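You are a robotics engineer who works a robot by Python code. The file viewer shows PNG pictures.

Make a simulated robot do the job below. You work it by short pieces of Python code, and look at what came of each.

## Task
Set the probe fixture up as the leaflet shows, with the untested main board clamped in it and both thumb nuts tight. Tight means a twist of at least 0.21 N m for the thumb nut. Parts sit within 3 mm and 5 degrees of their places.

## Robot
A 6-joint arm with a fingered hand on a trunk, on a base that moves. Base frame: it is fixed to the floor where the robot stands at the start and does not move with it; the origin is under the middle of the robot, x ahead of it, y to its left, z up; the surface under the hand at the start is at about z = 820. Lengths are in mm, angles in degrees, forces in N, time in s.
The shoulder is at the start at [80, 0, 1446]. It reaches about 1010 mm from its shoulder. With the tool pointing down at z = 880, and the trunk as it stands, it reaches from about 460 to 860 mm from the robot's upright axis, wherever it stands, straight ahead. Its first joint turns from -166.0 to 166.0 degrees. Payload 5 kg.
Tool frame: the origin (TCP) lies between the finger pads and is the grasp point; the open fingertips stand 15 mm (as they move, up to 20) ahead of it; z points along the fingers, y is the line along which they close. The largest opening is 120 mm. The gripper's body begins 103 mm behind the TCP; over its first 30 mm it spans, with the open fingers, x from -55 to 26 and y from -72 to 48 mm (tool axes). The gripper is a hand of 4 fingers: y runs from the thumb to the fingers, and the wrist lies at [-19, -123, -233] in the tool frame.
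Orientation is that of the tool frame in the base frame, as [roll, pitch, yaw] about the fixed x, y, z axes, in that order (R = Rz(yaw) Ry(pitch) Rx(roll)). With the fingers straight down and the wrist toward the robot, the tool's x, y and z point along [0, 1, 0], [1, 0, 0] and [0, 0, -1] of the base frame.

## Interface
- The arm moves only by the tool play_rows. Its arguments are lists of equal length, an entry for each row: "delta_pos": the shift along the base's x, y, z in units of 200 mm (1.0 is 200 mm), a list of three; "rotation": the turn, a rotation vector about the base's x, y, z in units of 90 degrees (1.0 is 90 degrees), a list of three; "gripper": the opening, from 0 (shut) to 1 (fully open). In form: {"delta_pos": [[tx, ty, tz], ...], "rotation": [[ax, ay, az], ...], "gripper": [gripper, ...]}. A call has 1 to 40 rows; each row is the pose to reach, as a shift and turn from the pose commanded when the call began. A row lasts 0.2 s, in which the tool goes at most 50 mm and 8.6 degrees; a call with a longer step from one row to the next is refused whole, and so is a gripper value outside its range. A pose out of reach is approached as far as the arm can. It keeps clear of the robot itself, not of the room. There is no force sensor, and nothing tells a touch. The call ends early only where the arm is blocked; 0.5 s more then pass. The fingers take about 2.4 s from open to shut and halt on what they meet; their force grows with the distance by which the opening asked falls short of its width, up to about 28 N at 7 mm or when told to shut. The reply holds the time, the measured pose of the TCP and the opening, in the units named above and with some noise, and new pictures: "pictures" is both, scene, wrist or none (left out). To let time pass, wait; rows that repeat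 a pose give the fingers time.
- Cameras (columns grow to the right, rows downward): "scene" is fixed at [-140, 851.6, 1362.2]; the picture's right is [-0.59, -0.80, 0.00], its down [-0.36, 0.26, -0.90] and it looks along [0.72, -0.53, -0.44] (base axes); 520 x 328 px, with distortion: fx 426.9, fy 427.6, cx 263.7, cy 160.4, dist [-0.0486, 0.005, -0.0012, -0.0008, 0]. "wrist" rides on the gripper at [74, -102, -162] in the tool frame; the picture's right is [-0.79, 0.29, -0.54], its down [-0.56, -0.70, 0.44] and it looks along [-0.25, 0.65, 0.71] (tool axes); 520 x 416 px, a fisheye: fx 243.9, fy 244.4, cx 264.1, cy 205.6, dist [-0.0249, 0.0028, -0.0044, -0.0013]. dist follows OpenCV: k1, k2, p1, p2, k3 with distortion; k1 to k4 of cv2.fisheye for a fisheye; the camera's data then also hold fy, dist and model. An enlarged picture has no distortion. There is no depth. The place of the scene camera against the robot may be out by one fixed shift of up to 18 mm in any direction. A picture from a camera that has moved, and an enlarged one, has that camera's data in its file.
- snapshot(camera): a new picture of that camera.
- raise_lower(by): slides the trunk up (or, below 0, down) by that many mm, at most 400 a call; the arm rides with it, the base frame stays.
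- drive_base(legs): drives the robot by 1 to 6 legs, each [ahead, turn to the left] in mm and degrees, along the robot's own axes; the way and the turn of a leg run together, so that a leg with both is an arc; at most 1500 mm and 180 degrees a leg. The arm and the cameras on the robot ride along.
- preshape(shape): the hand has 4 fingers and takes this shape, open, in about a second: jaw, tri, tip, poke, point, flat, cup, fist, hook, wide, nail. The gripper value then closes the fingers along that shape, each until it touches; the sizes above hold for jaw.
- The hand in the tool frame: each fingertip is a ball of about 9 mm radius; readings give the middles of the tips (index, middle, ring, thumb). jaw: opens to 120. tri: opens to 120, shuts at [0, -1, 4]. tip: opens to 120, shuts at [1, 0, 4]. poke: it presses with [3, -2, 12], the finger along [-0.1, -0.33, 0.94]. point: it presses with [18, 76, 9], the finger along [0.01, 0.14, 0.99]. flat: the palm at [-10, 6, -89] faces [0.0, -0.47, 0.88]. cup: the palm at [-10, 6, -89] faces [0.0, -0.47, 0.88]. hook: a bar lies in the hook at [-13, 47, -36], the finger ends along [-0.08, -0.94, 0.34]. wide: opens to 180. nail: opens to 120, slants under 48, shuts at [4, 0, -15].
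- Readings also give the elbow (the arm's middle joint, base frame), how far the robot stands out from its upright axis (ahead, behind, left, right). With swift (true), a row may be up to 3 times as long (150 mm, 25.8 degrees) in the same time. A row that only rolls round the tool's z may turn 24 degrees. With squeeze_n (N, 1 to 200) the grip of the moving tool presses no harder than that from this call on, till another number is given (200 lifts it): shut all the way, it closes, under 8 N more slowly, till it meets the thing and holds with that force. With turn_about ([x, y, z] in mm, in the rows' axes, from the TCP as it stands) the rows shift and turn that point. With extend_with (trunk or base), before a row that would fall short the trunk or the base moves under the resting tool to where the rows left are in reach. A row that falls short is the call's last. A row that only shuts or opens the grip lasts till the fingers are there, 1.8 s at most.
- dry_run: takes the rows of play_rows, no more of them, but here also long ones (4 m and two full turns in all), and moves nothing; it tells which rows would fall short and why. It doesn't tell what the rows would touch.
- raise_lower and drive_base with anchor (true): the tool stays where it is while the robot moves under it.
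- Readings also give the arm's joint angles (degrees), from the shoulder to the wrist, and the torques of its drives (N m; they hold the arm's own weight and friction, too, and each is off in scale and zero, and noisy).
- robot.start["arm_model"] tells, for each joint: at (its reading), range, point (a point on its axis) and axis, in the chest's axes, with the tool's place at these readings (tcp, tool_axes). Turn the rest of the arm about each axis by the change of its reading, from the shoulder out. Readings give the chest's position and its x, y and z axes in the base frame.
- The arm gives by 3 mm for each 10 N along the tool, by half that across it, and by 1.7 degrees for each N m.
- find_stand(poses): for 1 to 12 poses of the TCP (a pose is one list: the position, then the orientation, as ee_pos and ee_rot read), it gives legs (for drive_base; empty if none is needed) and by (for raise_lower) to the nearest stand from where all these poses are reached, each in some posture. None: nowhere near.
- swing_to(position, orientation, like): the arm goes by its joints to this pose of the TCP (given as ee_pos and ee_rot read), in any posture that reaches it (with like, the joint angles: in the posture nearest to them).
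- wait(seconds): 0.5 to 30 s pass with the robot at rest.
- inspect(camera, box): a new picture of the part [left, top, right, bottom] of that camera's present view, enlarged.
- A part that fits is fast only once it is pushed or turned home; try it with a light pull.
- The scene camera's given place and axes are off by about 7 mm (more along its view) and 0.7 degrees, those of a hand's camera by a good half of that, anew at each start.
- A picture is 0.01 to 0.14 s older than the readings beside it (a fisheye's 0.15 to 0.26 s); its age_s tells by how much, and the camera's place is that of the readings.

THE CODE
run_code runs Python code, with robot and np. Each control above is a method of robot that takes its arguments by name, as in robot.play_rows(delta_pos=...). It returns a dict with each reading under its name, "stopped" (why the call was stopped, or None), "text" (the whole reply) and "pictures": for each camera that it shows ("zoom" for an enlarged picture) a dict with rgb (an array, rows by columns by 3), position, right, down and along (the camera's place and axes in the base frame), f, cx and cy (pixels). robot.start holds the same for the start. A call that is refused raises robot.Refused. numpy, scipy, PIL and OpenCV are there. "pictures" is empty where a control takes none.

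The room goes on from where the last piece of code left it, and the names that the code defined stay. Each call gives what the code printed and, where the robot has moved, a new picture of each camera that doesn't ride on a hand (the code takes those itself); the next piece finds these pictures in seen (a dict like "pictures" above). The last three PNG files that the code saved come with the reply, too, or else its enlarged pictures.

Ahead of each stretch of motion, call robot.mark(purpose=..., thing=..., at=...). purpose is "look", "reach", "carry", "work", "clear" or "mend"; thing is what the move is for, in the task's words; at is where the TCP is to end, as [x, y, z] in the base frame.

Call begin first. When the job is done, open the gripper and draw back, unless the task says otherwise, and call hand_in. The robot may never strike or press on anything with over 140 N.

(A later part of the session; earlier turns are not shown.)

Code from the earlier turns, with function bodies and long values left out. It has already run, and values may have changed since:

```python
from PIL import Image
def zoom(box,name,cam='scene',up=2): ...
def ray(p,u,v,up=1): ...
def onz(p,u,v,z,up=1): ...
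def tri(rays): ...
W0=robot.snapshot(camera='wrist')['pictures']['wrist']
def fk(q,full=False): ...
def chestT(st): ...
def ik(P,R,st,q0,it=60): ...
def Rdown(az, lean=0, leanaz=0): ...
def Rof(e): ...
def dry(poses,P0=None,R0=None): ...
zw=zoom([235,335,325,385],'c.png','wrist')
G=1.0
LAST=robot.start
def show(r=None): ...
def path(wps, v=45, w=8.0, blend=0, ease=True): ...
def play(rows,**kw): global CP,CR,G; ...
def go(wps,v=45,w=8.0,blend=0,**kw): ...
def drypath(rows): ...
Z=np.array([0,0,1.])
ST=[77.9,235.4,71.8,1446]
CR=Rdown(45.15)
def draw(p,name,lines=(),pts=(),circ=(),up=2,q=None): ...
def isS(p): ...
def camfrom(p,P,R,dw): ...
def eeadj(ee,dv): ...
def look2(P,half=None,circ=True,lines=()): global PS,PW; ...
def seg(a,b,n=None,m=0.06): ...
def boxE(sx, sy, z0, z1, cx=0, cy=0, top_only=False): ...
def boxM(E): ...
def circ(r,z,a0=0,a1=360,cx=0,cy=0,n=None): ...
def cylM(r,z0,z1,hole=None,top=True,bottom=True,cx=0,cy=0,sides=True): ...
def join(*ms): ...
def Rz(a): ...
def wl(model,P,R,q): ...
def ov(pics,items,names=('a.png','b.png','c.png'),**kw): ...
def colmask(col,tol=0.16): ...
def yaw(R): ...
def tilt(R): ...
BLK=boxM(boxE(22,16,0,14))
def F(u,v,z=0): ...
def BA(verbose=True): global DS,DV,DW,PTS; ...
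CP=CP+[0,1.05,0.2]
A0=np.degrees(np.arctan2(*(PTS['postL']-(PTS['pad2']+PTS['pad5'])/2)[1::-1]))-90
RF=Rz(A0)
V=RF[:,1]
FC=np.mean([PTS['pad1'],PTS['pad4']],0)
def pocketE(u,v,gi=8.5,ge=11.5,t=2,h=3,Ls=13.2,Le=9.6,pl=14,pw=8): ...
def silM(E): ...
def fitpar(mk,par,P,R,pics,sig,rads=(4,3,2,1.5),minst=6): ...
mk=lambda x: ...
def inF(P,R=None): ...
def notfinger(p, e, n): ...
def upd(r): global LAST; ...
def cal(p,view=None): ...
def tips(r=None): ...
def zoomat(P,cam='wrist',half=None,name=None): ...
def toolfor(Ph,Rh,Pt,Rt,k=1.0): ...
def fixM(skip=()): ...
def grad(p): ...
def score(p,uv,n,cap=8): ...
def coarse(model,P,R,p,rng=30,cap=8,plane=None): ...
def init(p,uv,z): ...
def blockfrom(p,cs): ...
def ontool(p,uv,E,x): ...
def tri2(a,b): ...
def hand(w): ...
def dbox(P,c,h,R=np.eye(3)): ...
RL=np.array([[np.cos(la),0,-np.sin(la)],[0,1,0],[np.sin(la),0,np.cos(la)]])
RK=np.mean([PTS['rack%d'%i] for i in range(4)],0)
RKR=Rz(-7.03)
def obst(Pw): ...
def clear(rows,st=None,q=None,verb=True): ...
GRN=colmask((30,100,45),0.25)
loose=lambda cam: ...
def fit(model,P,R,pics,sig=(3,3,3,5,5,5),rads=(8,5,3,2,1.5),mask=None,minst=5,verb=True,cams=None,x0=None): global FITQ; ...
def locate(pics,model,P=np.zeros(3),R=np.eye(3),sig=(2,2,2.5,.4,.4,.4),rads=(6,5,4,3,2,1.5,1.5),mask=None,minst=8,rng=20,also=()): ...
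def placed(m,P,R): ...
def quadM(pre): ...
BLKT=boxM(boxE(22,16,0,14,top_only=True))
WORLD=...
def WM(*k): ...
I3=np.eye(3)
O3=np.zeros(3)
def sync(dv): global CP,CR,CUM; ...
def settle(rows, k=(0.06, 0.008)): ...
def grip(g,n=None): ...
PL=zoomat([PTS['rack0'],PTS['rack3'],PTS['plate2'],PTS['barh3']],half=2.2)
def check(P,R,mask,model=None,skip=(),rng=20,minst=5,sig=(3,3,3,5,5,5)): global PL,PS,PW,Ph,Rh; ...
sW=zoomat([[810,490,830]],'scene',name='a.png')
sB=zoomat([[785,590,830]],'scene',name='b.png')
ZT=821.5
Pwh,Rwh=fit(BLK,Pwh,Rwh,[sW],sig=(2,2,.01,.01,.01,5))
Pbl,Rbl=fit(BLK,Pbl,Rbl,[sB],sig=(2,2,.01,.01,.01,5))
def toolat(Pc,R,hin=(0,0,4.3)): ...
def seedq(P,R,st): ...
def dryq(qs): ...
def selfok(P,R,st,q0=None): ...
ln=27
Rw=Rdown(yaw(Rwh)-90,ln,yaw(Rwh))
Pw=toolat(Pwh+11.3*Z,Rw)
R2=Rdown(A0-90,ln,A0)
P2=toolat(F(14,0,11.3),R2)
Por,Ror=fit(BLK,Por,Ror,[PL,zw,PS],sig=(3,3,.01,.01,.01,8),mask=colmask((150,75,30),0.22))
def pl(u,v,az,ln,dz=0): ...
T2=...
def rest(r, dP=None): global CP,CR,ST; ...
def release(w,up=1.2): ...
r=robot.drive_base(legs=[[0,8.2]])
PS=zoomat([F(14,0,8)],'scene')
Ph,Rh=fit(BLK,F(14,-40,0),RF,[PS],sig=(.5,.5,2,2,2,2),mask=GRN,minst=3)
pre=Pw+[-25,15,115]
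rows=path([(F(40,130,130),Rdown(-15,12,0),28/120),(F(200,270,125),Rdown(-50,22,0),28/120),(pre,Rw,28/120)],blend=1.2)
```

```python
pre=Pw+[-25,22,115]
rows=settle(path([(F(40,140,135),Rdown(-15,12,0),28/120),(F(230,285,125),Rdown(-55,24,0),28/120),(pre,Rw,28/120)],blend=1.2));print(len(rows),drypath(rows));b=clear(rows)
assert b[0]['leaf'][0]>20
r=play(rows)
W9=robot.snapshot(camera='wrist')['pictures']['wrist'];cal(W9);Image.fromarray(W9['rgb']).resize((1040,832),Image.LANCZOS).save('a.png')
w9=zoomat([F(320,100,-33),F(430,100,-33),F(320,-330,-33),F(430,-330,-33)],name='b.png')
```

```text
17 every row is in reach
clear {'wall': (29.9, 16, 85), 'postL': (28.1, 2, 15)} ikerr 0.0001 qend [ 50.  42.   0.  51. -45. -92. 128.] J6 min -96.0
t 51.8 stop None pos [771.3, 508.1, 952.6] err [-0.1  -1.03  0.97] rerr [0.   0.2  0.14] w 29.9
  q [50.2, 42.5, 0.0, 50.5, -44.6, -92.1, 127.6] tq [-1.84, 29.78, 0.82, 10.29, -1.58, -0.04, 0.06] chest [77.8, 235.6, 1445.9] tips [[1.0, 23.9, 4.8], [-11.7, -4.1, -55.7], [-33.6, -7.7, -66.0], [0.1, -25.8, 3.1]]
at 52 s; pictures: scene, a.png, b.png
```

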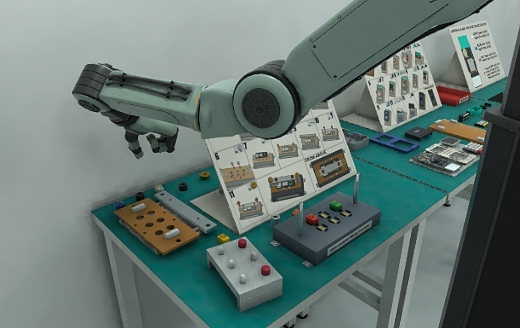

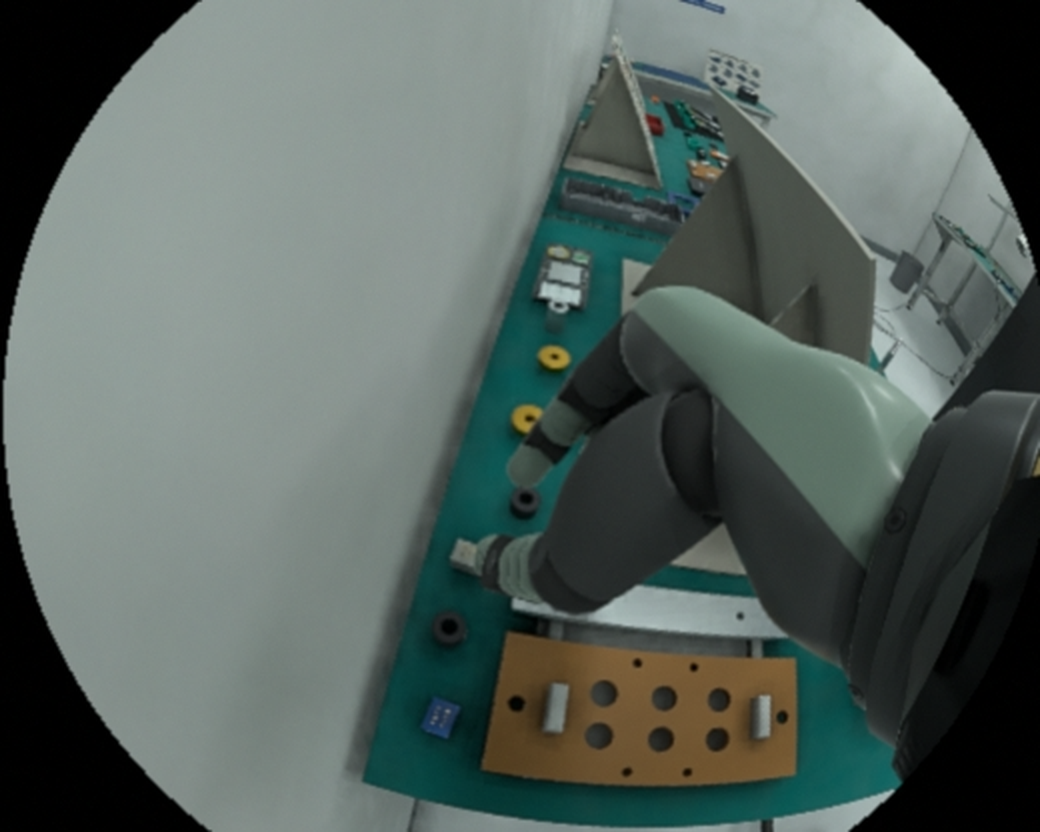

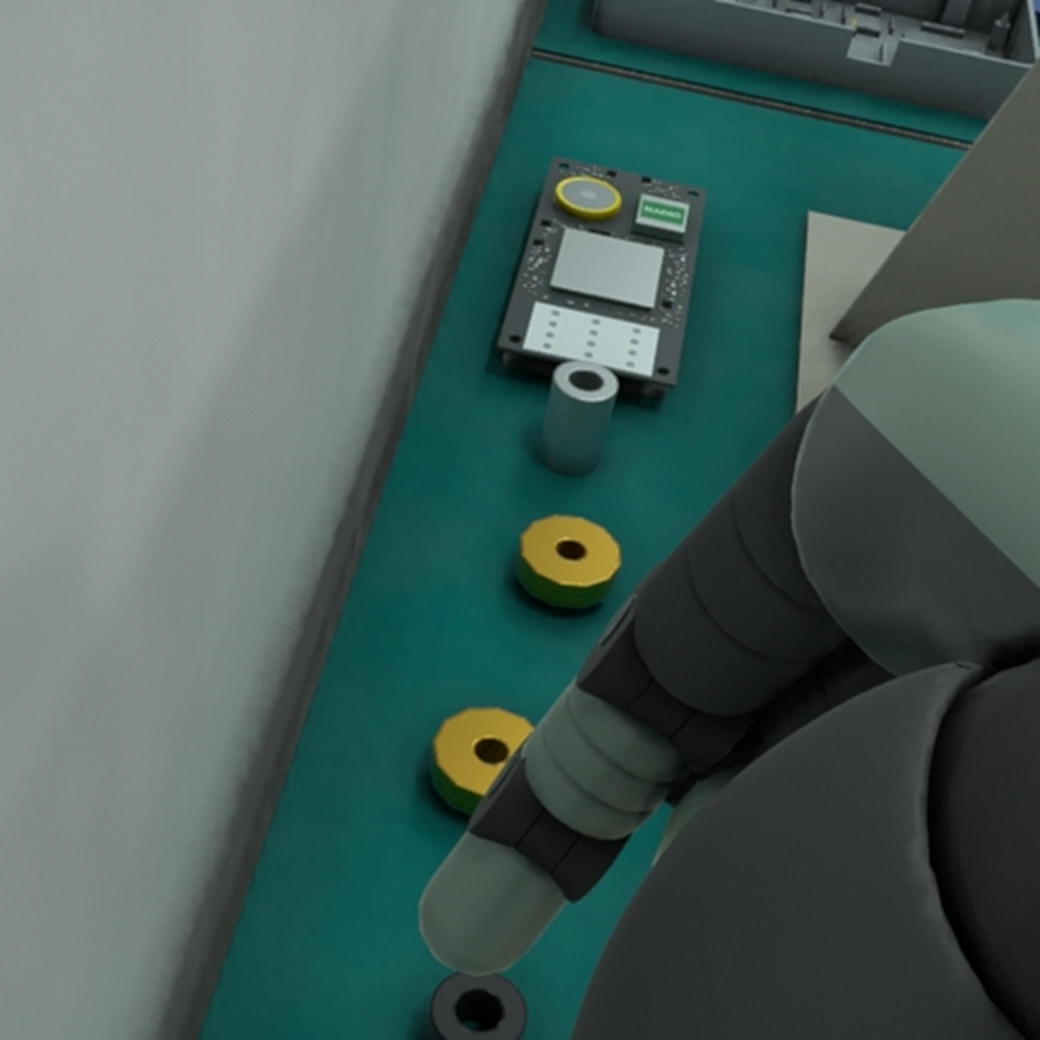

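```python
w9p=zoomat([PTS['plate%d'%i] for i in range(4)]+[PTS['barh0'],PTS['barh3']],name='a.png')
w9w=zoomat([Pwh,Pbl,F(404,236,-18),F(373,130,-18)],name='b.png')
q=cal(w9);Pb_=onz(q,600,270,ZT+12,2);w9b=zoomat([Pb_+[0,15,0]],name='c.png')
dv=locate([w9p],WM('plate'),also=[w9,w9w,w9b,W9],sig=(1.5,1.5,1.5,.2,.2,.2))
q=cal(w9)
for k,uv,z in (('nut2',(571,550),15),('nut1',(491,750),15),('sleeve top',(586,380),33),('sleeve foot',(571,457),0),('b0',(553,158),12),('b1',(707,189),12),('b2',(677,383),12),('b3',(498,346),12),('black2',(479,1011),15),('foot',(808,211),2),('edge1',(543,20),0),('edge2',(200,1035),0),('seam',(750,100),0)):
    print(k,inF(onz(q,*uv,ZT+z,2)))
```

```text
tool true-cmd [0.78 0.11 1.52 0.04 0.16 0.06] sd [0.36 0.42 0.7  0.18 0.16 0.09] n [236] inl 0.97
nut2 uvz [373.96 -26.97 -18.29]
nut1 uvz [383.88  53.69 -18.29]
sleeve top uvz [380.04 -83.51  -0.29]
sleeve foot uvz [379.51 -87.51 -33.29]
b0 uvz [ 410.19 -247.75  -21.29]
b1 uvz [ 350.09 -248.72  -21.29]
b2 uvz [ 350.54 -121.65  -21.29]
b3 uvz [ 410.69 -121.15  -21.29]
black2 uvz [373.84 129.15 -18.29]
foot uvz [ 308.38 -266.53  -31.29]
edge1 uvz [ 432.6  -386.97  -33.29]
edge2 uvz [433.84 141.49 -33.29]
seam uvz [ 336.13 -352.48  -33.29]
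at 52 s; pictures: a.png, b.png, c.png
```

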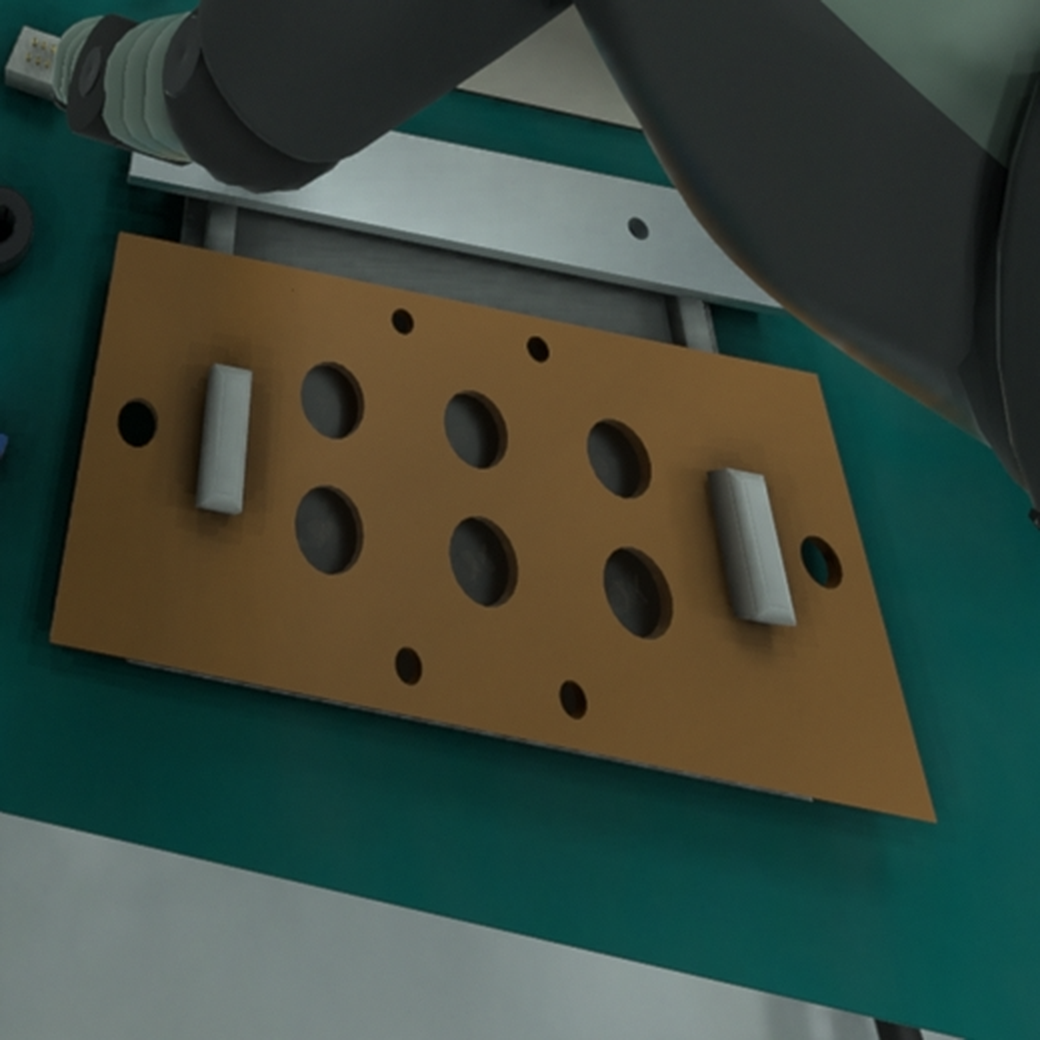

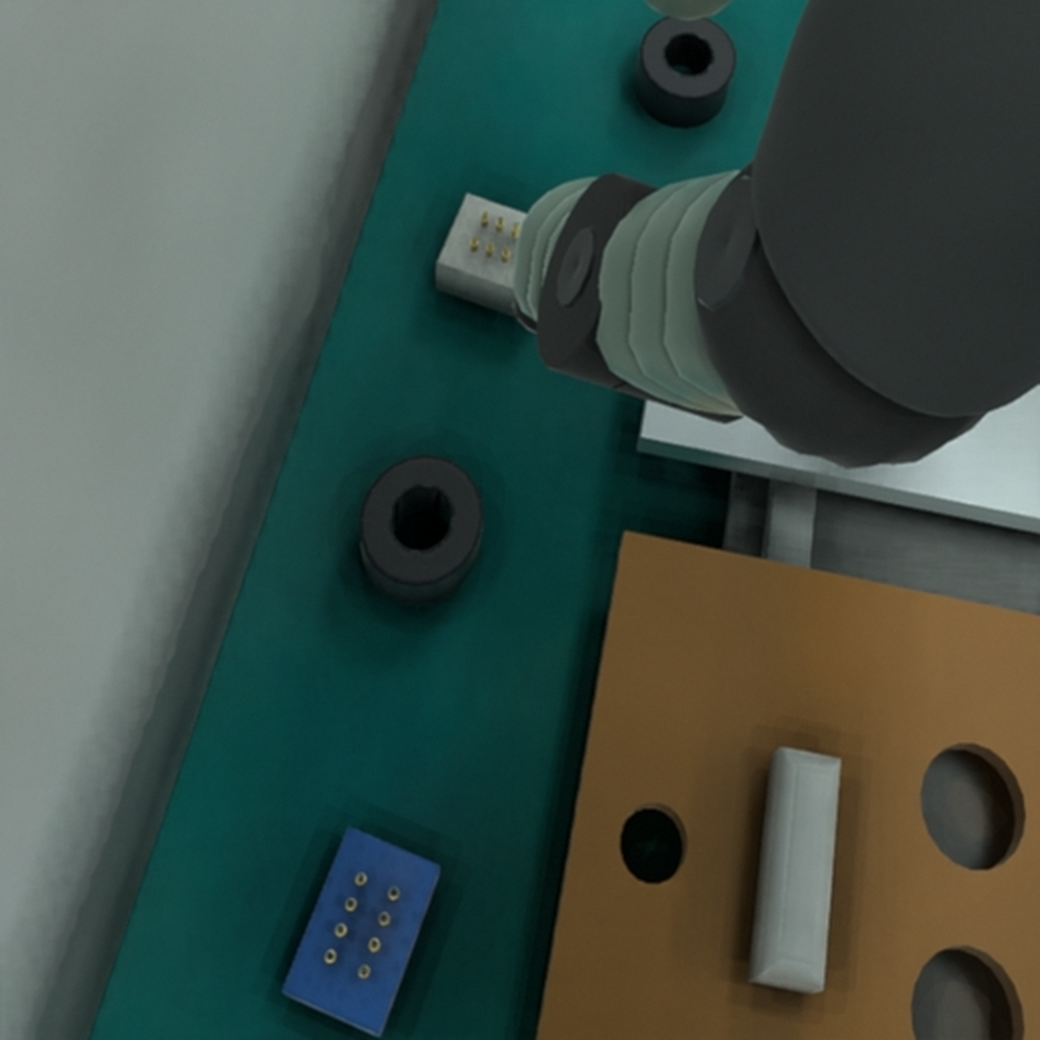

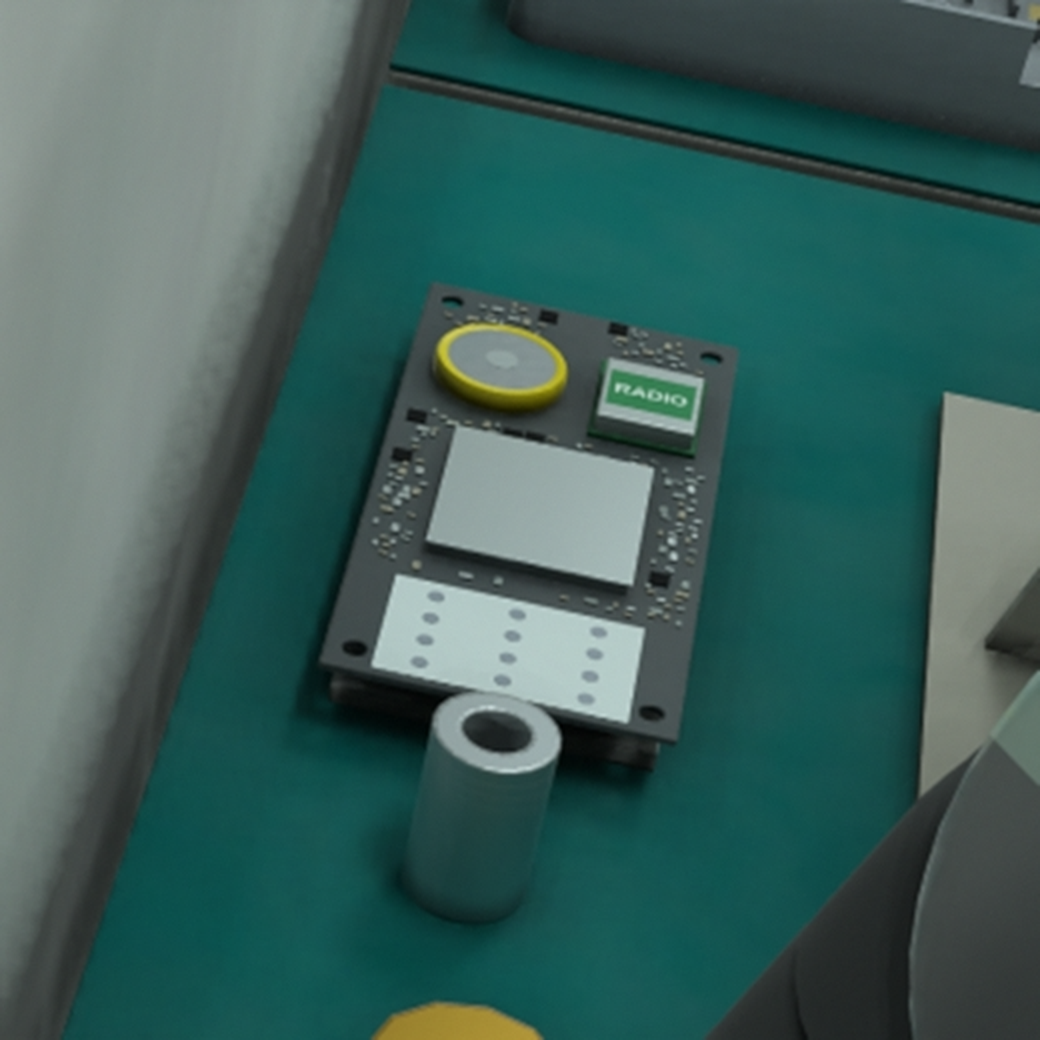

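```python
wk=zoom([165,372,235,416],'a.png','wrist');cal(wk);wk['dv']=dv
wt=zoom([300,30,460,200],'b.png','wrist');cal(wt);wt['dv']=dv
print(inF(cal(wk)['position']))
ws=zoom([330,20,520,260],'c.png','wrist');cal(ws);ws['dv']=dv
```

```text
uvz [380.47 314.14 284.17]
at 52 s; pictures: a.png, b.png, c.png
```

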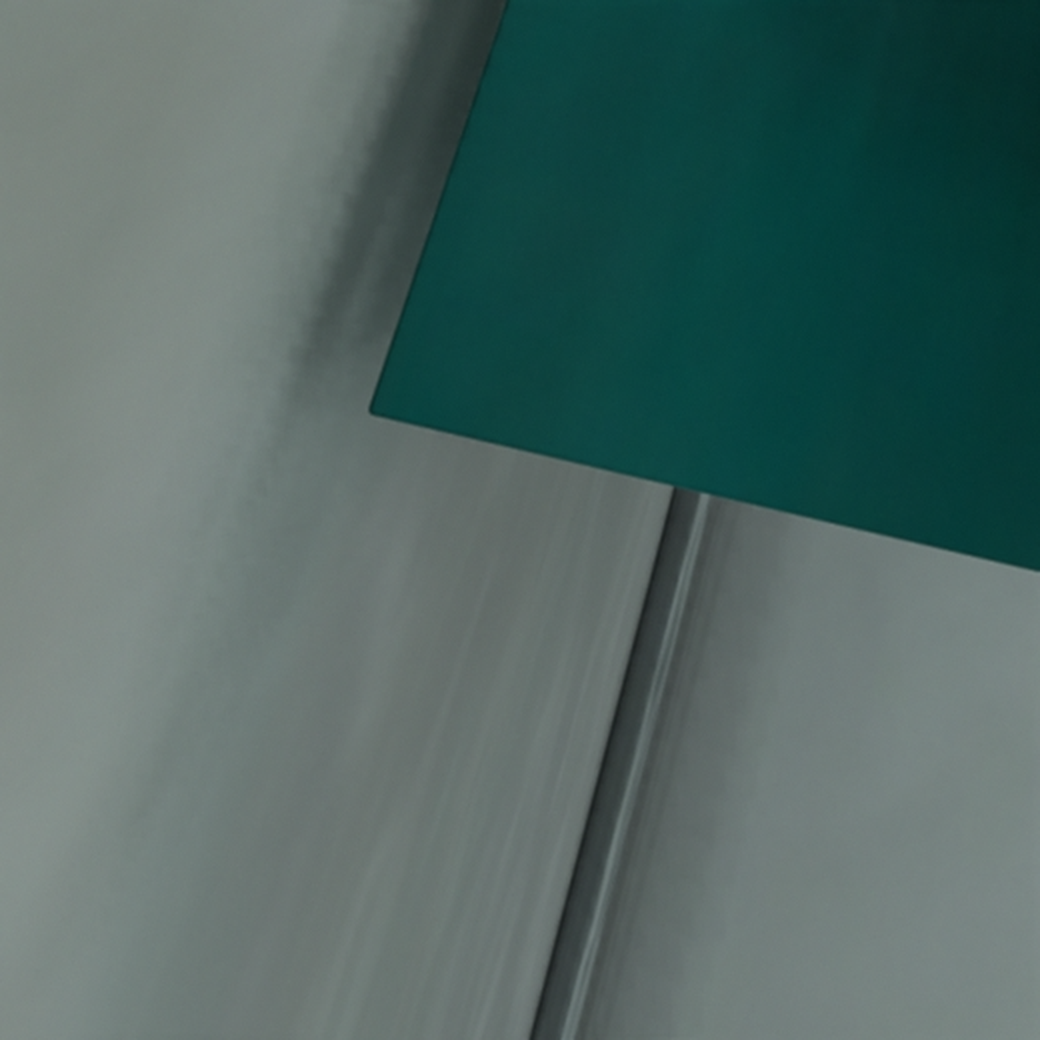

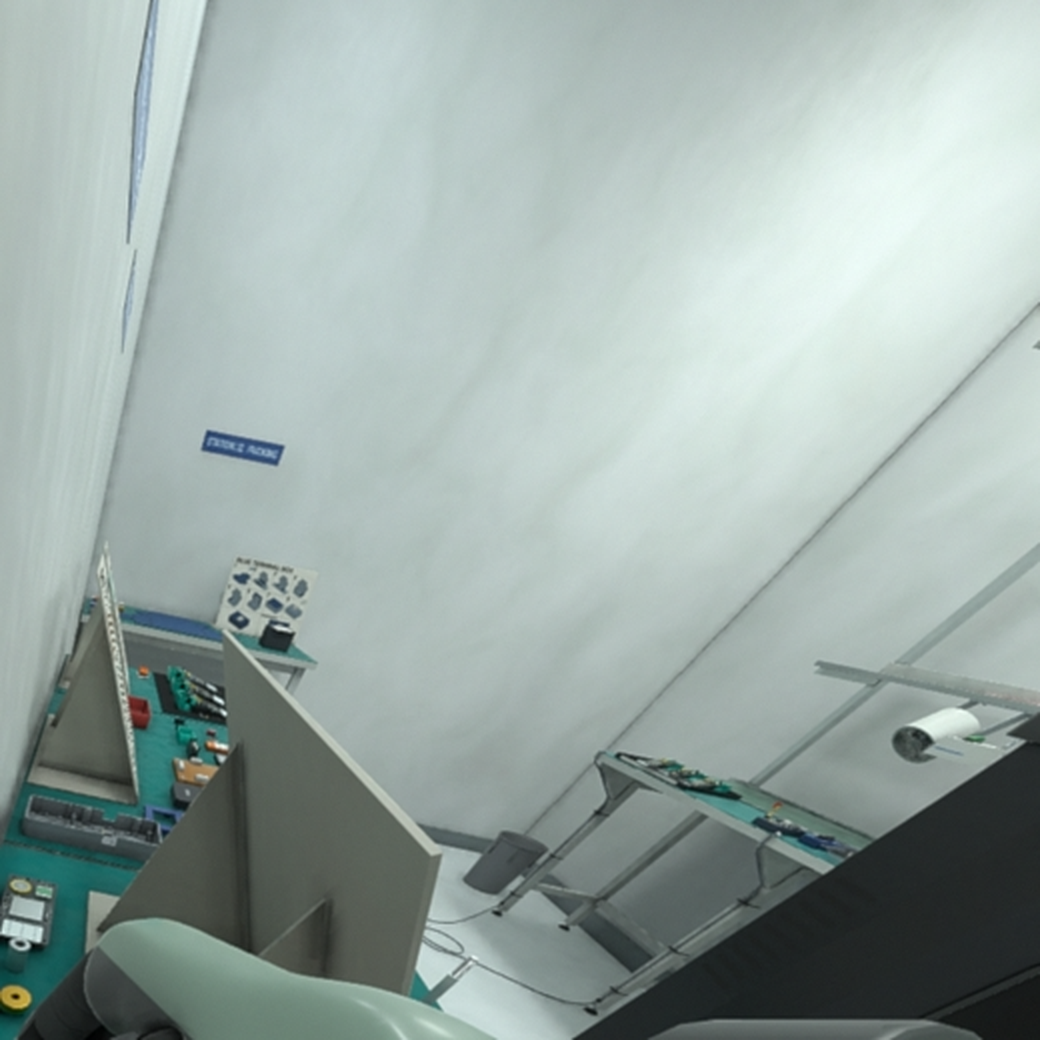

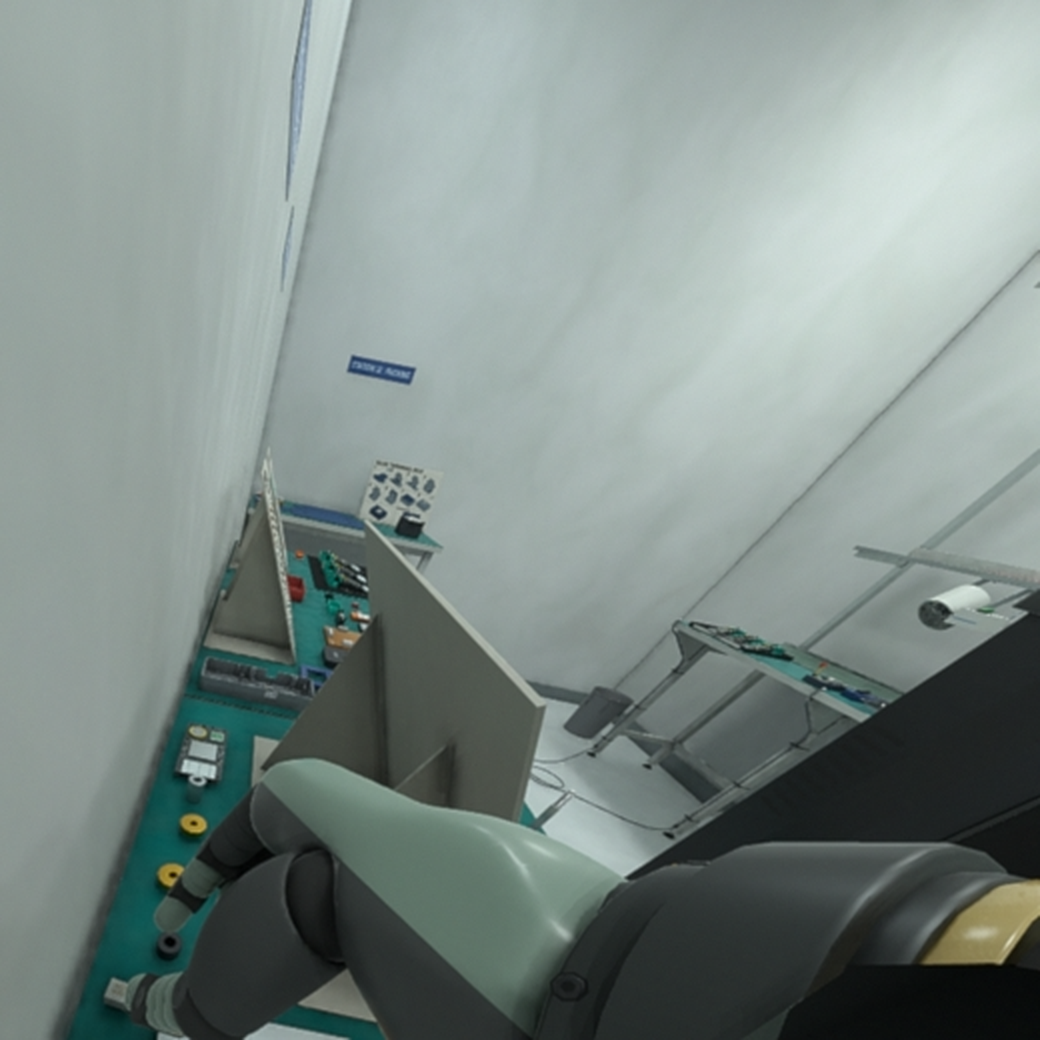

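```python
q=cal(wk)
for uv in ((674,490),(532,1036)): print('skirt top/wall',inF(onz(q,*uv,90,2)))
for uv in ((710,496),(575,1036)): print('skirt foot',inF(onz(q,*uv,0,2)))
print('corner',inF(onz(q,370,412,ZT,2)))
q=cal(wt)
def onv(q,uv,v):
    o,d=ray(q,*uv,2);return o+d*(v-V@(o-FC))/(V@d)
print('leaf TL',inF(onv(q,(441,853),150)),inF(onv(q,(432,855),150)),'TR',inF(onv(q,(223,630),-274)))
def onleaf(q,uv):
    o,d=ray(q,*uv,2);n=RF@RL[:,2];p0=F(201+3,-62,97-2);return o+d*(n@(p0-o))/(n@d)
print('support tops',inF(onleaf(q,(238,743))),inF(onleaf(q,(327,901))),'support foot',inF(onz(cal(w9),832,339,ZT+2,2)))
print('next leaflet',inF(onz(q,135,802,ZT,2)),inF(onz(q,28,780,ZT,2)),'housing',inF(onz(q,22,832,ZT,2)),inF(onz(q,148,861,ZT,2)))
print('sign',*[inF(tri([ray(cal(W0),*a,2.5),ray(q,*b,2)])[0]) for a,b in (((1184,415),(128,243)),)])
```

```text
skirt top/wall uvz [ 448.5   434.19 -764.79]
skirt top/wall uvz [ 448.32  551.52 -764.79]
skirt foot uvz [ 440.59  443.89 -854.79]
skirt foot uvz [ 440.12  569.88 -854.79]
corner uvz [434.25 350.   -33.29]
leaf TL uvz [262.41 150.   230.19] uvz [264.3  150.   229.15] TR uvz [ 264.49 -274.    229.56]
support tops uvz [ 259.05 -106.27  189.01] uvz [260.34 111.36 191.21] support foot uvz [ 296.87 -181.58  -31.29]
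next leaflet uvz [ 238.97 -595.05  -33.29] uvz [ 425.89 -594.57  -33.29] housing uvz [ 411.36 -395.12  -33.29] uvz [ 226.44 -386.56  -33.29]
sign uvz [ 415.83 -175.39  453.98]
at 52 s; pictures: none, as the robot has not moved
```

```python
UW=446;la=np.arctan2(263,142);RL=np.array([[np.cos(la),0,-np.sin(la)],[0,1,0],[np.sin(la),0,np.cos(la)]])
def obst(Pw):
    P=(Pw-FC)@RF;o={}
    o['leaf']=dbox(P,np.array([195,-62,98]),np.array([150,213,4]),RL);o['wall']=UW-P[:,0]
    # triangular supports behind the leaflet
    dl=(P-np.array([195,-62,98]))@RL[:,2];nb=np.array([0.975,0,0.22]);db=(P-np.array([299,0,-31]))@nb
    dv_=np.minimum(np.abs(P[:,1]+180),np.abs(P[:,1]-56))-3;din=np.maximum(dl,db);o['leafsup']=np.where(din>0,np.hypot(din,np.maximum(dv_,0)),dv_)
    for n,v in (('postL',92.2),('postR',-92.2)): o[n]=np.hypot(np.hypot(P[:,0],P[:,1]-v),np.maximum(P[:,2]-78,0))-4.5
    o['base']=dbox(P,np.array([0,0,-17]),np.array([60,110,17]));o['rack']=dbox(Pw,RK-[0,0,20],np.array([70,42,20]),RKR);o['table']=Pw[:,2]-ZT
    o['leaf2']=dbox(P,np.array([335,-810,100]),np.array([100,215,135]))
    for k,(c,h) in EXTRA.items(): o[k]=dbox(P,np.array(c),np.array(h))
    return o
EXTRA={'plate':((263,274,-22),(106,46,10)),'bar':((264,198,-23),(106,17,10))}
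Pwh2,Rwh2=fit(BLK,Pwh,Rwh,[w9w,sW],sig=(2,2,.01,.01,.01,5));print(Pwh2,yaw(Rwh2))
Pbl,Rbl=fit(BLK,Pbl,Rbl,[w9w,sB],sig=(2,2,.01,.01,.01,5));print(Pbl,yaw(Rbl))
sync(dv)
robot.mark(purpose='reach',thing='white probe block',at=list(Pw))
r=robot.raise_lower(by=-61);rest(r,-61*Z)
Rw=Rdown(yaw(Rwh2)-90,26,yaw(Rwh2));Pw=toolat(Pwh2+11.5*Z,Rw)
rows=settle(path([(Pw+30*Z,Rw,28/120,25),(Pw+20*Z,Rw,28/120,12)],blend=0.5));print(drypath(rows));b=clear(rows+[(Pw,Rw,28/120)])
r=play(rows)
PW=zoomat([Pwh2+7*Z]);PL=zoomat([PTS['plate0'],PTS['plate1'],Pwh2,Pbl]);
WORLD['blue']=placed(BLKT,Pbl,Rbl)
dv=locate([PL],WM('plate','blue'),also=[PW],sig=(1.5,1.5,1.5,.2,.2,.2))
Ph,Rh=fit(BLK,Pwh2,Rwh2,[PW],sig=(2,2,.01,.01,.01,3));print(Ph,yaw(Rh));ov([PW,PL],[(BLK,Ph,Rh),(WM('plate','blue'),O3,I3)])
```

```text
fit d [-0.09  0.02  0.    0.    0.    0.1 ] sd [0.14 0.12 0.01 0.01 0.01 0.77] n [87, 139] inl 0.83
[798.26 487.12 821.5 ] -1.0382943254242765
fit d [-0.18 -0.19  0.   -0.    0.   -0.34] sd [0.08 0.08 0.01 0.01 0.01 0.62] n [169, 112] inl 0.75
[780.34 597.42 821.5 ] -93.1643671140241
t 53.1 stop None pos [771.3, 509.6, 890.8] err [-0.87  0.36 -1.35] rerr [-0.13  0.04  0.34] w 29.9
  q [50.2, 42.5, 0.0, 50.7, -44.6, -92.1, 127.5] tq [-1.83, 30.37, 0.63, 10.03, -1.46, -0.02, 0.15] chest [77.9, 234.5, 1384.4] tips [[1.0, 23.9, 4.8], [-11.7, -4.1, -55.7], [-33.6, -7.7, -66.0], [0.1, -25.8, 3.1]]
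ST [  77.9  234.5   79.9 1384.4]
every row is in reach
clear {'wall': (12.2, 6, 85), 'table': (1.8, 6, 15), 'plate': (19.0, 6, 21), 'bar': (9.2, 6, 54)} ikerr 0.0001 qend [ 53.  50.   0.  27. -45. -79. 137.] J6 min -91.0
t 54.4 stop None pos [796.9, 485.0, 855.8] err [ 0.52 -2.15 -1.06] rerr [ 0.09 -0.2   0.08] w 29.9
  q [53.1, 46.8, 0.0, 36.5, -44.5, -83.2, 132.1] tq [-1.45, 31.35, 0.86, 10.27, -1.44, -0.25, 0.07] chest [78.2, 234.6, 1384.4] tips [[1.0, 23.9, 4.8], [-11.7, -4.1, -55.7], [-33.6, -7.7, -66.0], [0.1, -25.8, 3.1]]
tool true-cmd [ 0.5   0.6   0.01 -0.01  0.02  0.07] sd [0.27 0.12 0.64 0.19 0.2  0.14] n [159] inl 0.98
fit d [-0.31  0.   -0.    0.    0.   -0.04] sd [0.05 0.06 0.01 0.01 0.01 0.43] n [68] inl 0.97
[797.95 487.12 821.5 ] -1.0796352101057534
at 54 s; pictures: scene, a.png, b.png
```

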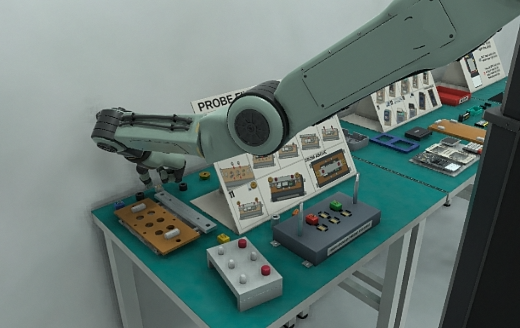

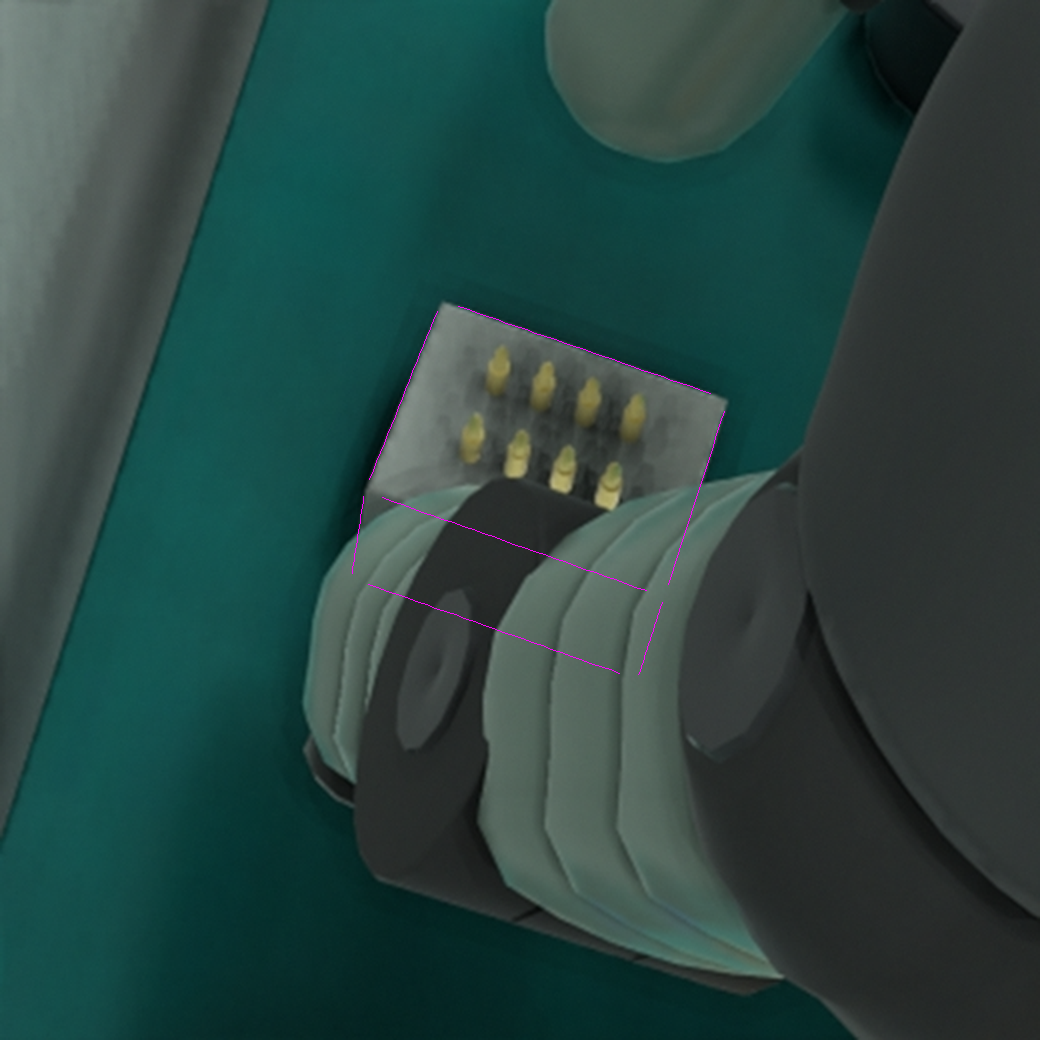

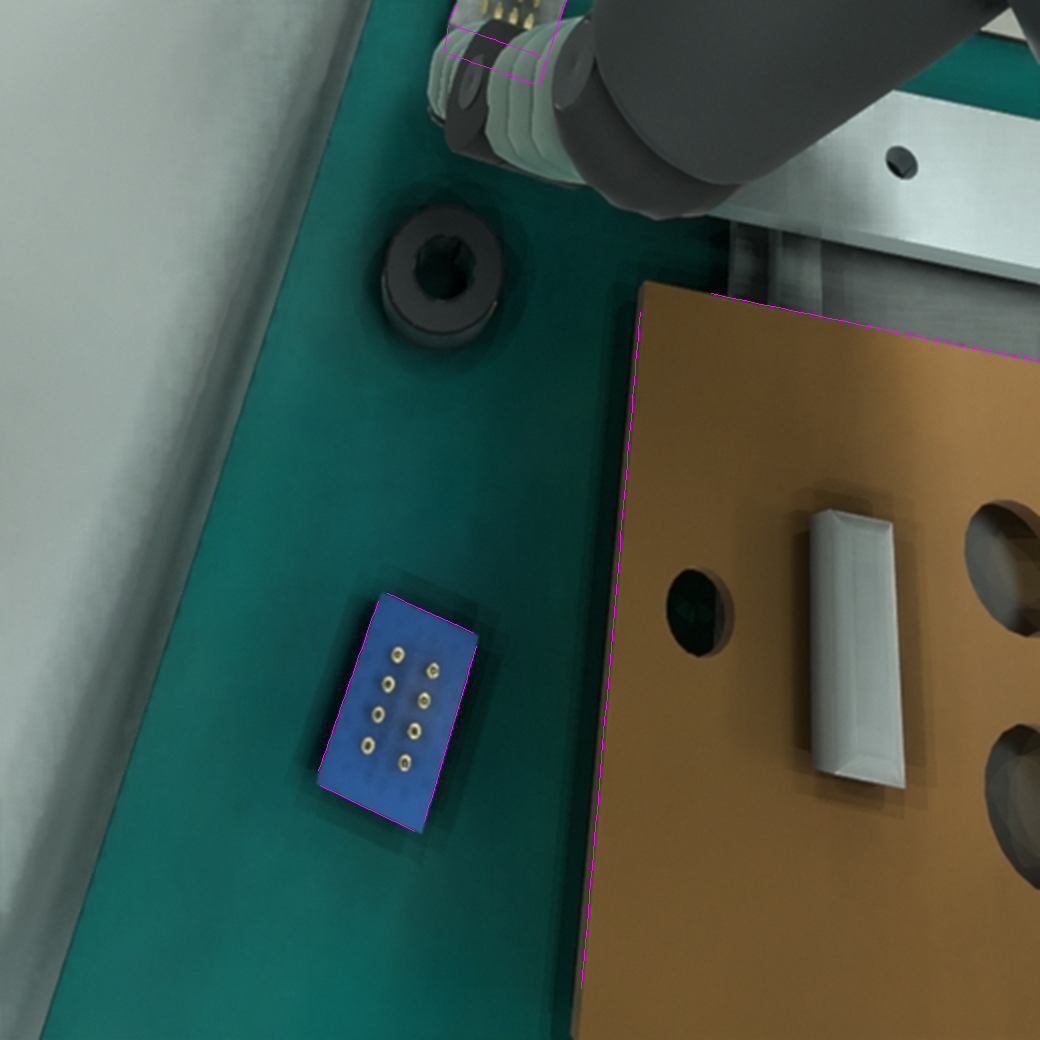

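```python
sync(dv);Pwh,Rwh=Ph,Rh
Pw=toolat(Pwh+11.6*Z,Rw,(0.3,-0.7,4.3))
robot.mark(purpose='reach',thing='white probe block',at=list(Pw))
r=play([(Pw+11*Z,Rw,G),(Pw+4*Z,Rw,G),(Pw+0.8*Z,Rw,G),(Pw,Rw,G)])
r=grip(0,10)
r=robot.wait(seconds=0.5);upd(r);show()
PW=zoomat([Pwh+7*Z]);PL=zoomat([PTS['plate0'],PTS['plate1'],Pwh2,Pbl]);PS=zoomat([Pwh+7*Z],'scene')
dv=locate([PL],WM('plate','blue'),also=[PW],sig=(1.5,1.5,1.5,.2,.2,.2))
WHT=None
Ph,Rh=fit(BLK,Pwh,Rwh,[PW,PS],sig=(2,2,.3,2,2,4),x0=np.r_[coarse(BLK,Pwh,Rwh,PW,plane=True)-Pwh,0,0,0]);print(Ph,yaw(Rh),tilt(Rh));ov([PW,PS],[(BLK,Ph,Rh)])
```

```text
t 55.5 stop None pos [795.0, 486.2, 837.2] err [-0.78 -0.26  0.37] rerr [ 0.08 -0.3   0.08] w 29.9
  q [53.1, 48.3, 0.0, 30.2, -45.1, -79.7, 135.6] tq [-1.59, 30.21, 0.83, 9.67, -1.28, -0.39, 0.07] chest [77.9, 234.6, 1384.4] tips [[1.0, 23.9, 4.8], [-11.7, -4.1, -55.7], [-33.6, -7.7, -66.0], [0.1, -25.8, 3.1]]
t 56.8 stop None pos [794.7, 486.2, 836.7] err [-1.08 -0.26 -0.13] rerr [ 0.18 -0.2   0.13] w 13.2
  q [53.1, 48.2, 0.0, 30.3, -45.0, -79.7, 135.6] tq [-1.56, 30.77, 0.86, 9.11, -1.39, -0.36, 0.1] chest [78.0, 234.7, 1384.4] tips [[1.6, 11.4, 4.6], [-10.8, -5.0, -57.6], [-33.2, -8.3, -67.9], [1.1, -17.2, 2.9]]
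t 57.3 stop None pos [794.7, 486.1, 836.9] err [-1.08 -0.36  0.07] rerr [ 0.18 -0.2   0.13] w 12.2
  q [53.1, 48.2, 0.0, 30.3, -45.0, -79.7, 135.6] tq [-1.75, 30.1, 0.95, 9.6, -1.31, -0.37, 0.03] chest [77.9, 234.6, 1384.4] tips [[2.3, 12.6, 4.8], [-11.3, -4.0, -63.6], [-32.8, -7.1, -72.9], [0.2, -18.1, 2.7]]
tool true-cmd [-0.39  0.03 -0.51 -0.02  0.01  0.04] sd [0.28 0.09 0.61 0.19 0.2  0.15] n [159] inl 0.95
fit d [-0.06  0.94  0.07  0.54  0.43  2.78] sd [0.17 0.25 0.24 0.94 0.81 0.56] n [68, 60] inl 0.84
[797.89 488.06 821.57] 1.704190946753856 [ 0.44 -0.53]
at 57 s; pictures: scene, a.png, b.png
```

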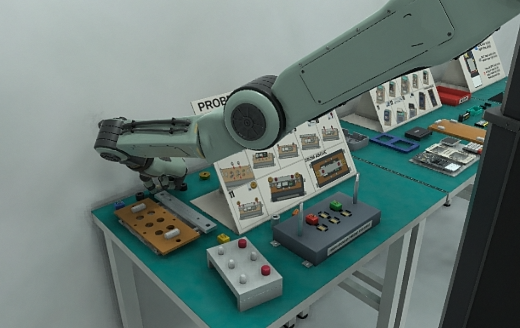

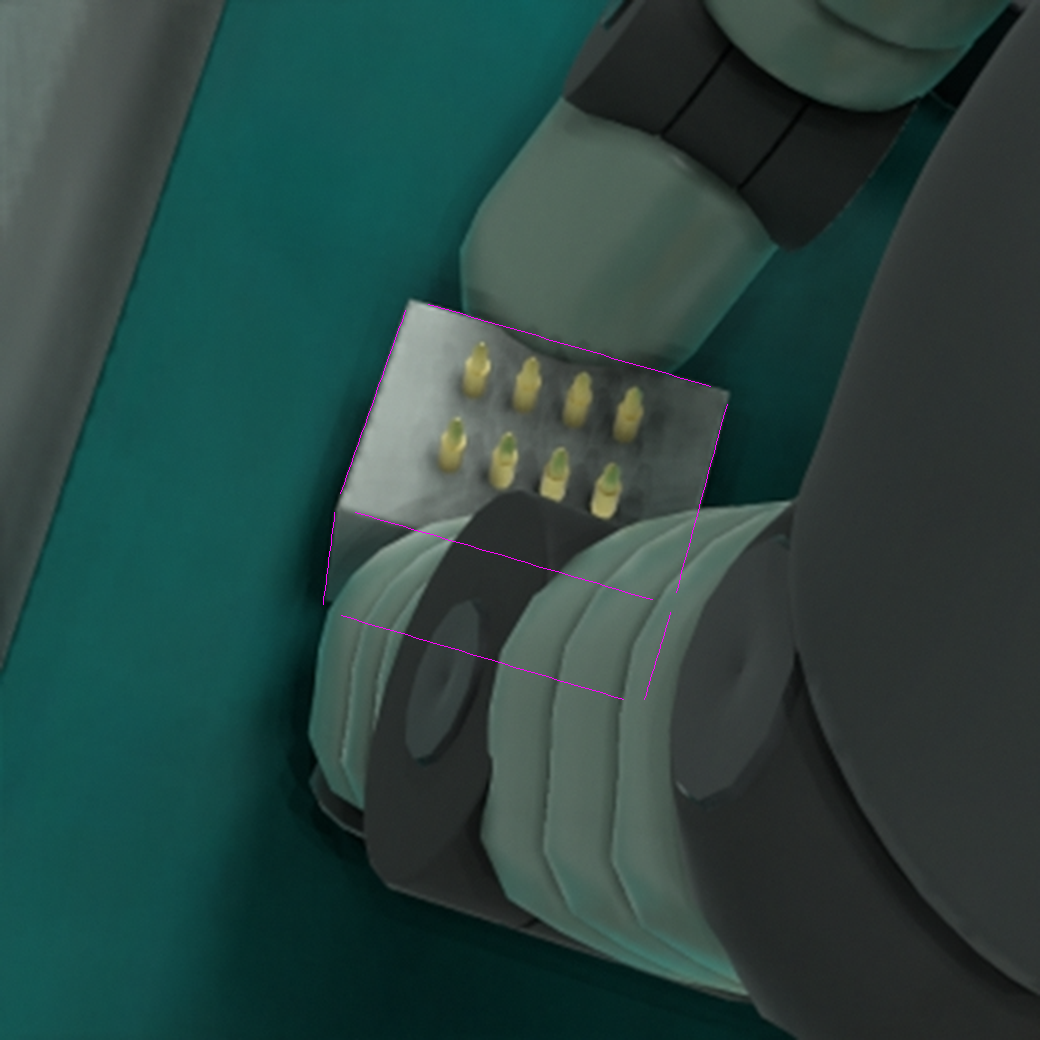

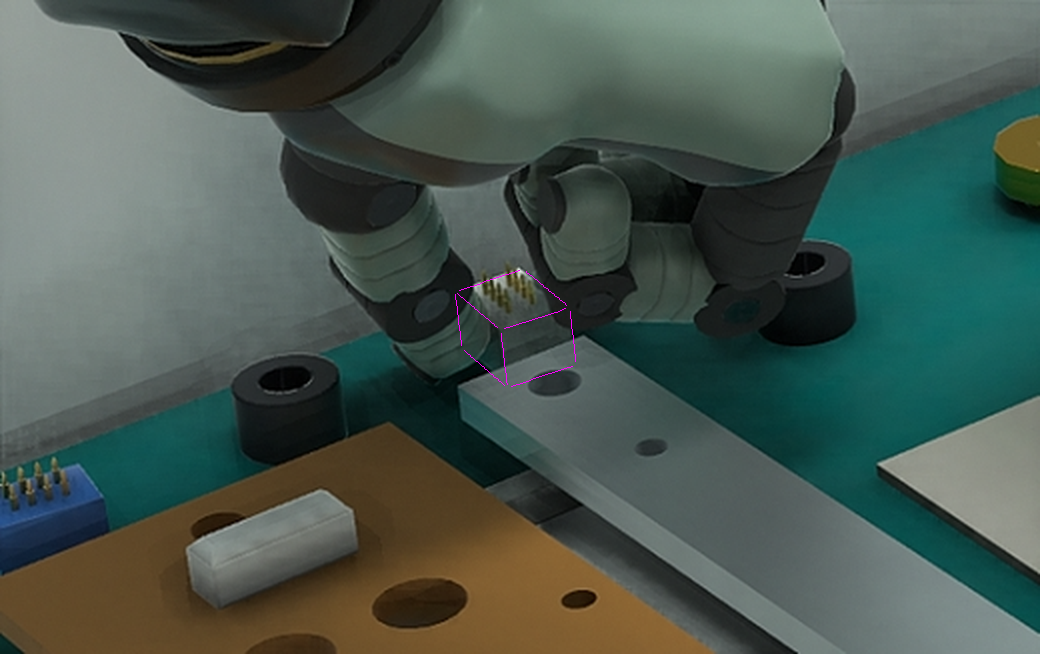

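```python
sync(dv)
HP=CR.T@(Ph-CP);HR=CR.T@Rh;print(HP)
def toolheld(Pt,Rt): R=Rt@HR.T;return Pt-R@HP,R
tgt,Rt=toolheld(F(14,0,7.5),RF)
robot.mark(purpose='carry',thing='white probe block',at=list(tgt-7.5*Z))
rows=settle(path([(CP+[-3,0,45],CR,0,25),(F(300,260,70),CR,0),(F(120,240,105),Rt,0),(F(20,90,118),Rt,0),(tgt+80*Z,Rt,0),(tgt+25*Z,Rt,0,30),(tgt,Rt,0,15)],blend=0.8));print(len(rows),drypath(rows))
b=clear([(P,R,14/120) for P,R,g in rows+[(tgt-8*Z,Rt,0)]])
```

```text
[-4.25 -1.62 14.34]
22 would fall short: row 8, 9, 10, 11, 12, 13, 14, 15 (row 8: joint 5 at its end (1 is at the shoulder); short by 21.0 mm and 0.0 degrees; another posture of the arm reaches the last pose; with extend_with the robot looks for a place from which the rows are in reach)
clear {'wall': (14.0, 0, 85), 'postL': (26.5, 13, 15), 'base': (0.5, 22, 15), 'table': (13.0, 0, 15), 'plate': (26.0, 0, 19), 'bar': (20.2, 0, 18)} ikerr 0.2094 qend [ 61. -22.   0. 131. -43. -94. 105.] J6 min -115.0
at 57 s; pictures: scene
```

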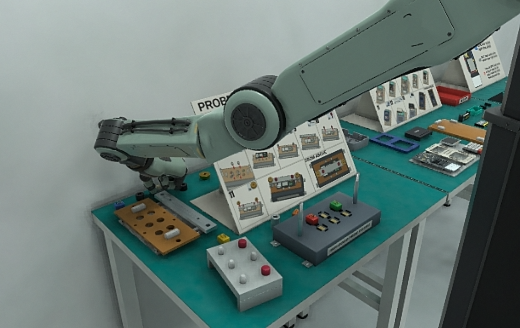

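```python
for a1,a2 in ((-60,-60),(-50,-55),(-40,-50)):
    rows=settle(path([(CP+[-3,0,45],CR,0,25),(F(300,262,70),Rz(a1+90)@Rz(0)@CR if False else Rdown(-75,28,0),0),(F(130,235,100),Rdown(a1,30,A0),0),(F(30,90,116),Rdown(a2,28,A0),0),(tgt+80*Z,Rt,0),(tgt+25*Z,Rt,0,30),(tgt,Rt,0,15)],blend=0.8));t=drypath(rows);print(len(rows),t)
    b=clear([(P,R,14/120) for P,R,g in rows+[(tgt-8*Z,Rt,0)]])
    if 'every' in t and min(b[0][k][0] for k in('leaf','postL','postR'))>10: break
else: raise SystemExit
r=play(rows)
def check(P,R,mask,model=None,skip=(),rng=20,minst=5,sig=(3,3,3,5,5,5),scene=True,extra=None):
    global PS,PW,PL,Ph,Rh
    model=model or BLK
    PS=zoomat([P+8*Z],'scene');PW=zoomat([P+8*Z]);PL=zoomat([F(u,v) for u in(-30,30) for v in (-55,55)])
    M=fixM(skip) if extra is None else join(fixM(skip),extra)
    dv=locate([PL,PW],M,FC,RF,rng=rng);Pe,Re=eeadj((CP,CR),dv)
    P,R=Pe+Re@HP,Re@HR;print('by hand pose',inF(P,R));pics=[PW,PS] if scene else [PW]
    Ph,Rh=fit(model,P,R,pics,mask=mask,minst=minst,sig=sig,x0=np.r_[coarse(model,P,R,PW,rng=12)-P,0,0,0]);print('seen',inF(Ph,Rh))
    ov([PS,PW],[(model,Ph,Rh)]);ov([PL],[(M,FC,RF)],names=['c.png']);return dv
dv=check(F(14,0,7.5),RF,None,skip=(0,2),scene=False,sig=(1,1,.6,3,3,3))
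```

```text
23 every row is in reach
clear {'wall': (14.0, 0, 85), 'postL': (24.1, 13, 15), 'base': (0.5, 23, 15), 'table': (13.0, 0, 15), 'plate': (26.0, 0, 19), 'bar': (20.2, 0, 18)} ikerr 0.0001 qend [ 61. -22.   0. 131. -43. -94. 105.] J6 min -106.0
t 62.0 stop None pos [426.9, 263.5, 876.9] err [ 0.05 -0.87 -0.14] rerr [-0.16 -0.27 -0.09] w 11.5
  q [61.7, -21.8, 0.0, 132.1, -43.2, -94.0, 104.4] tq [-1.54, 4.58, 0.64, 10.73, -1.31, 0.41, 0.06] chest [77.9, 234.6, 1384.4] tips [[2.3, 12.6, 4.8], [-10.8, -2.5, -67.8], [-33.6, -6.3, -76.1], [1.2, -17.5, 3.6]]
tool true-cmd [ 1.29 -0.8  -0.08  0.07 -0.02 -0.07] sd [0.14 0.19 0.58 0.36 0.37 0.07] n [301, 45] inl 0.92
by hand pose uvz [15.2  -0.92  7.43] rot [ 0.07 -0.02 -0.07]
fit d [ 0.92  0.4  -0.22  1.96 -0.15 -1.18] sd [0.27 0.38 0.48 1.08 1.2  0.62] n [68] inl 0.97
seen uvz [16.16 -0.61  7.2 ] rot [ 2.   -0.37 -1.24]
at 62 s; pictures: scene, a.png, b.png, c.png
```

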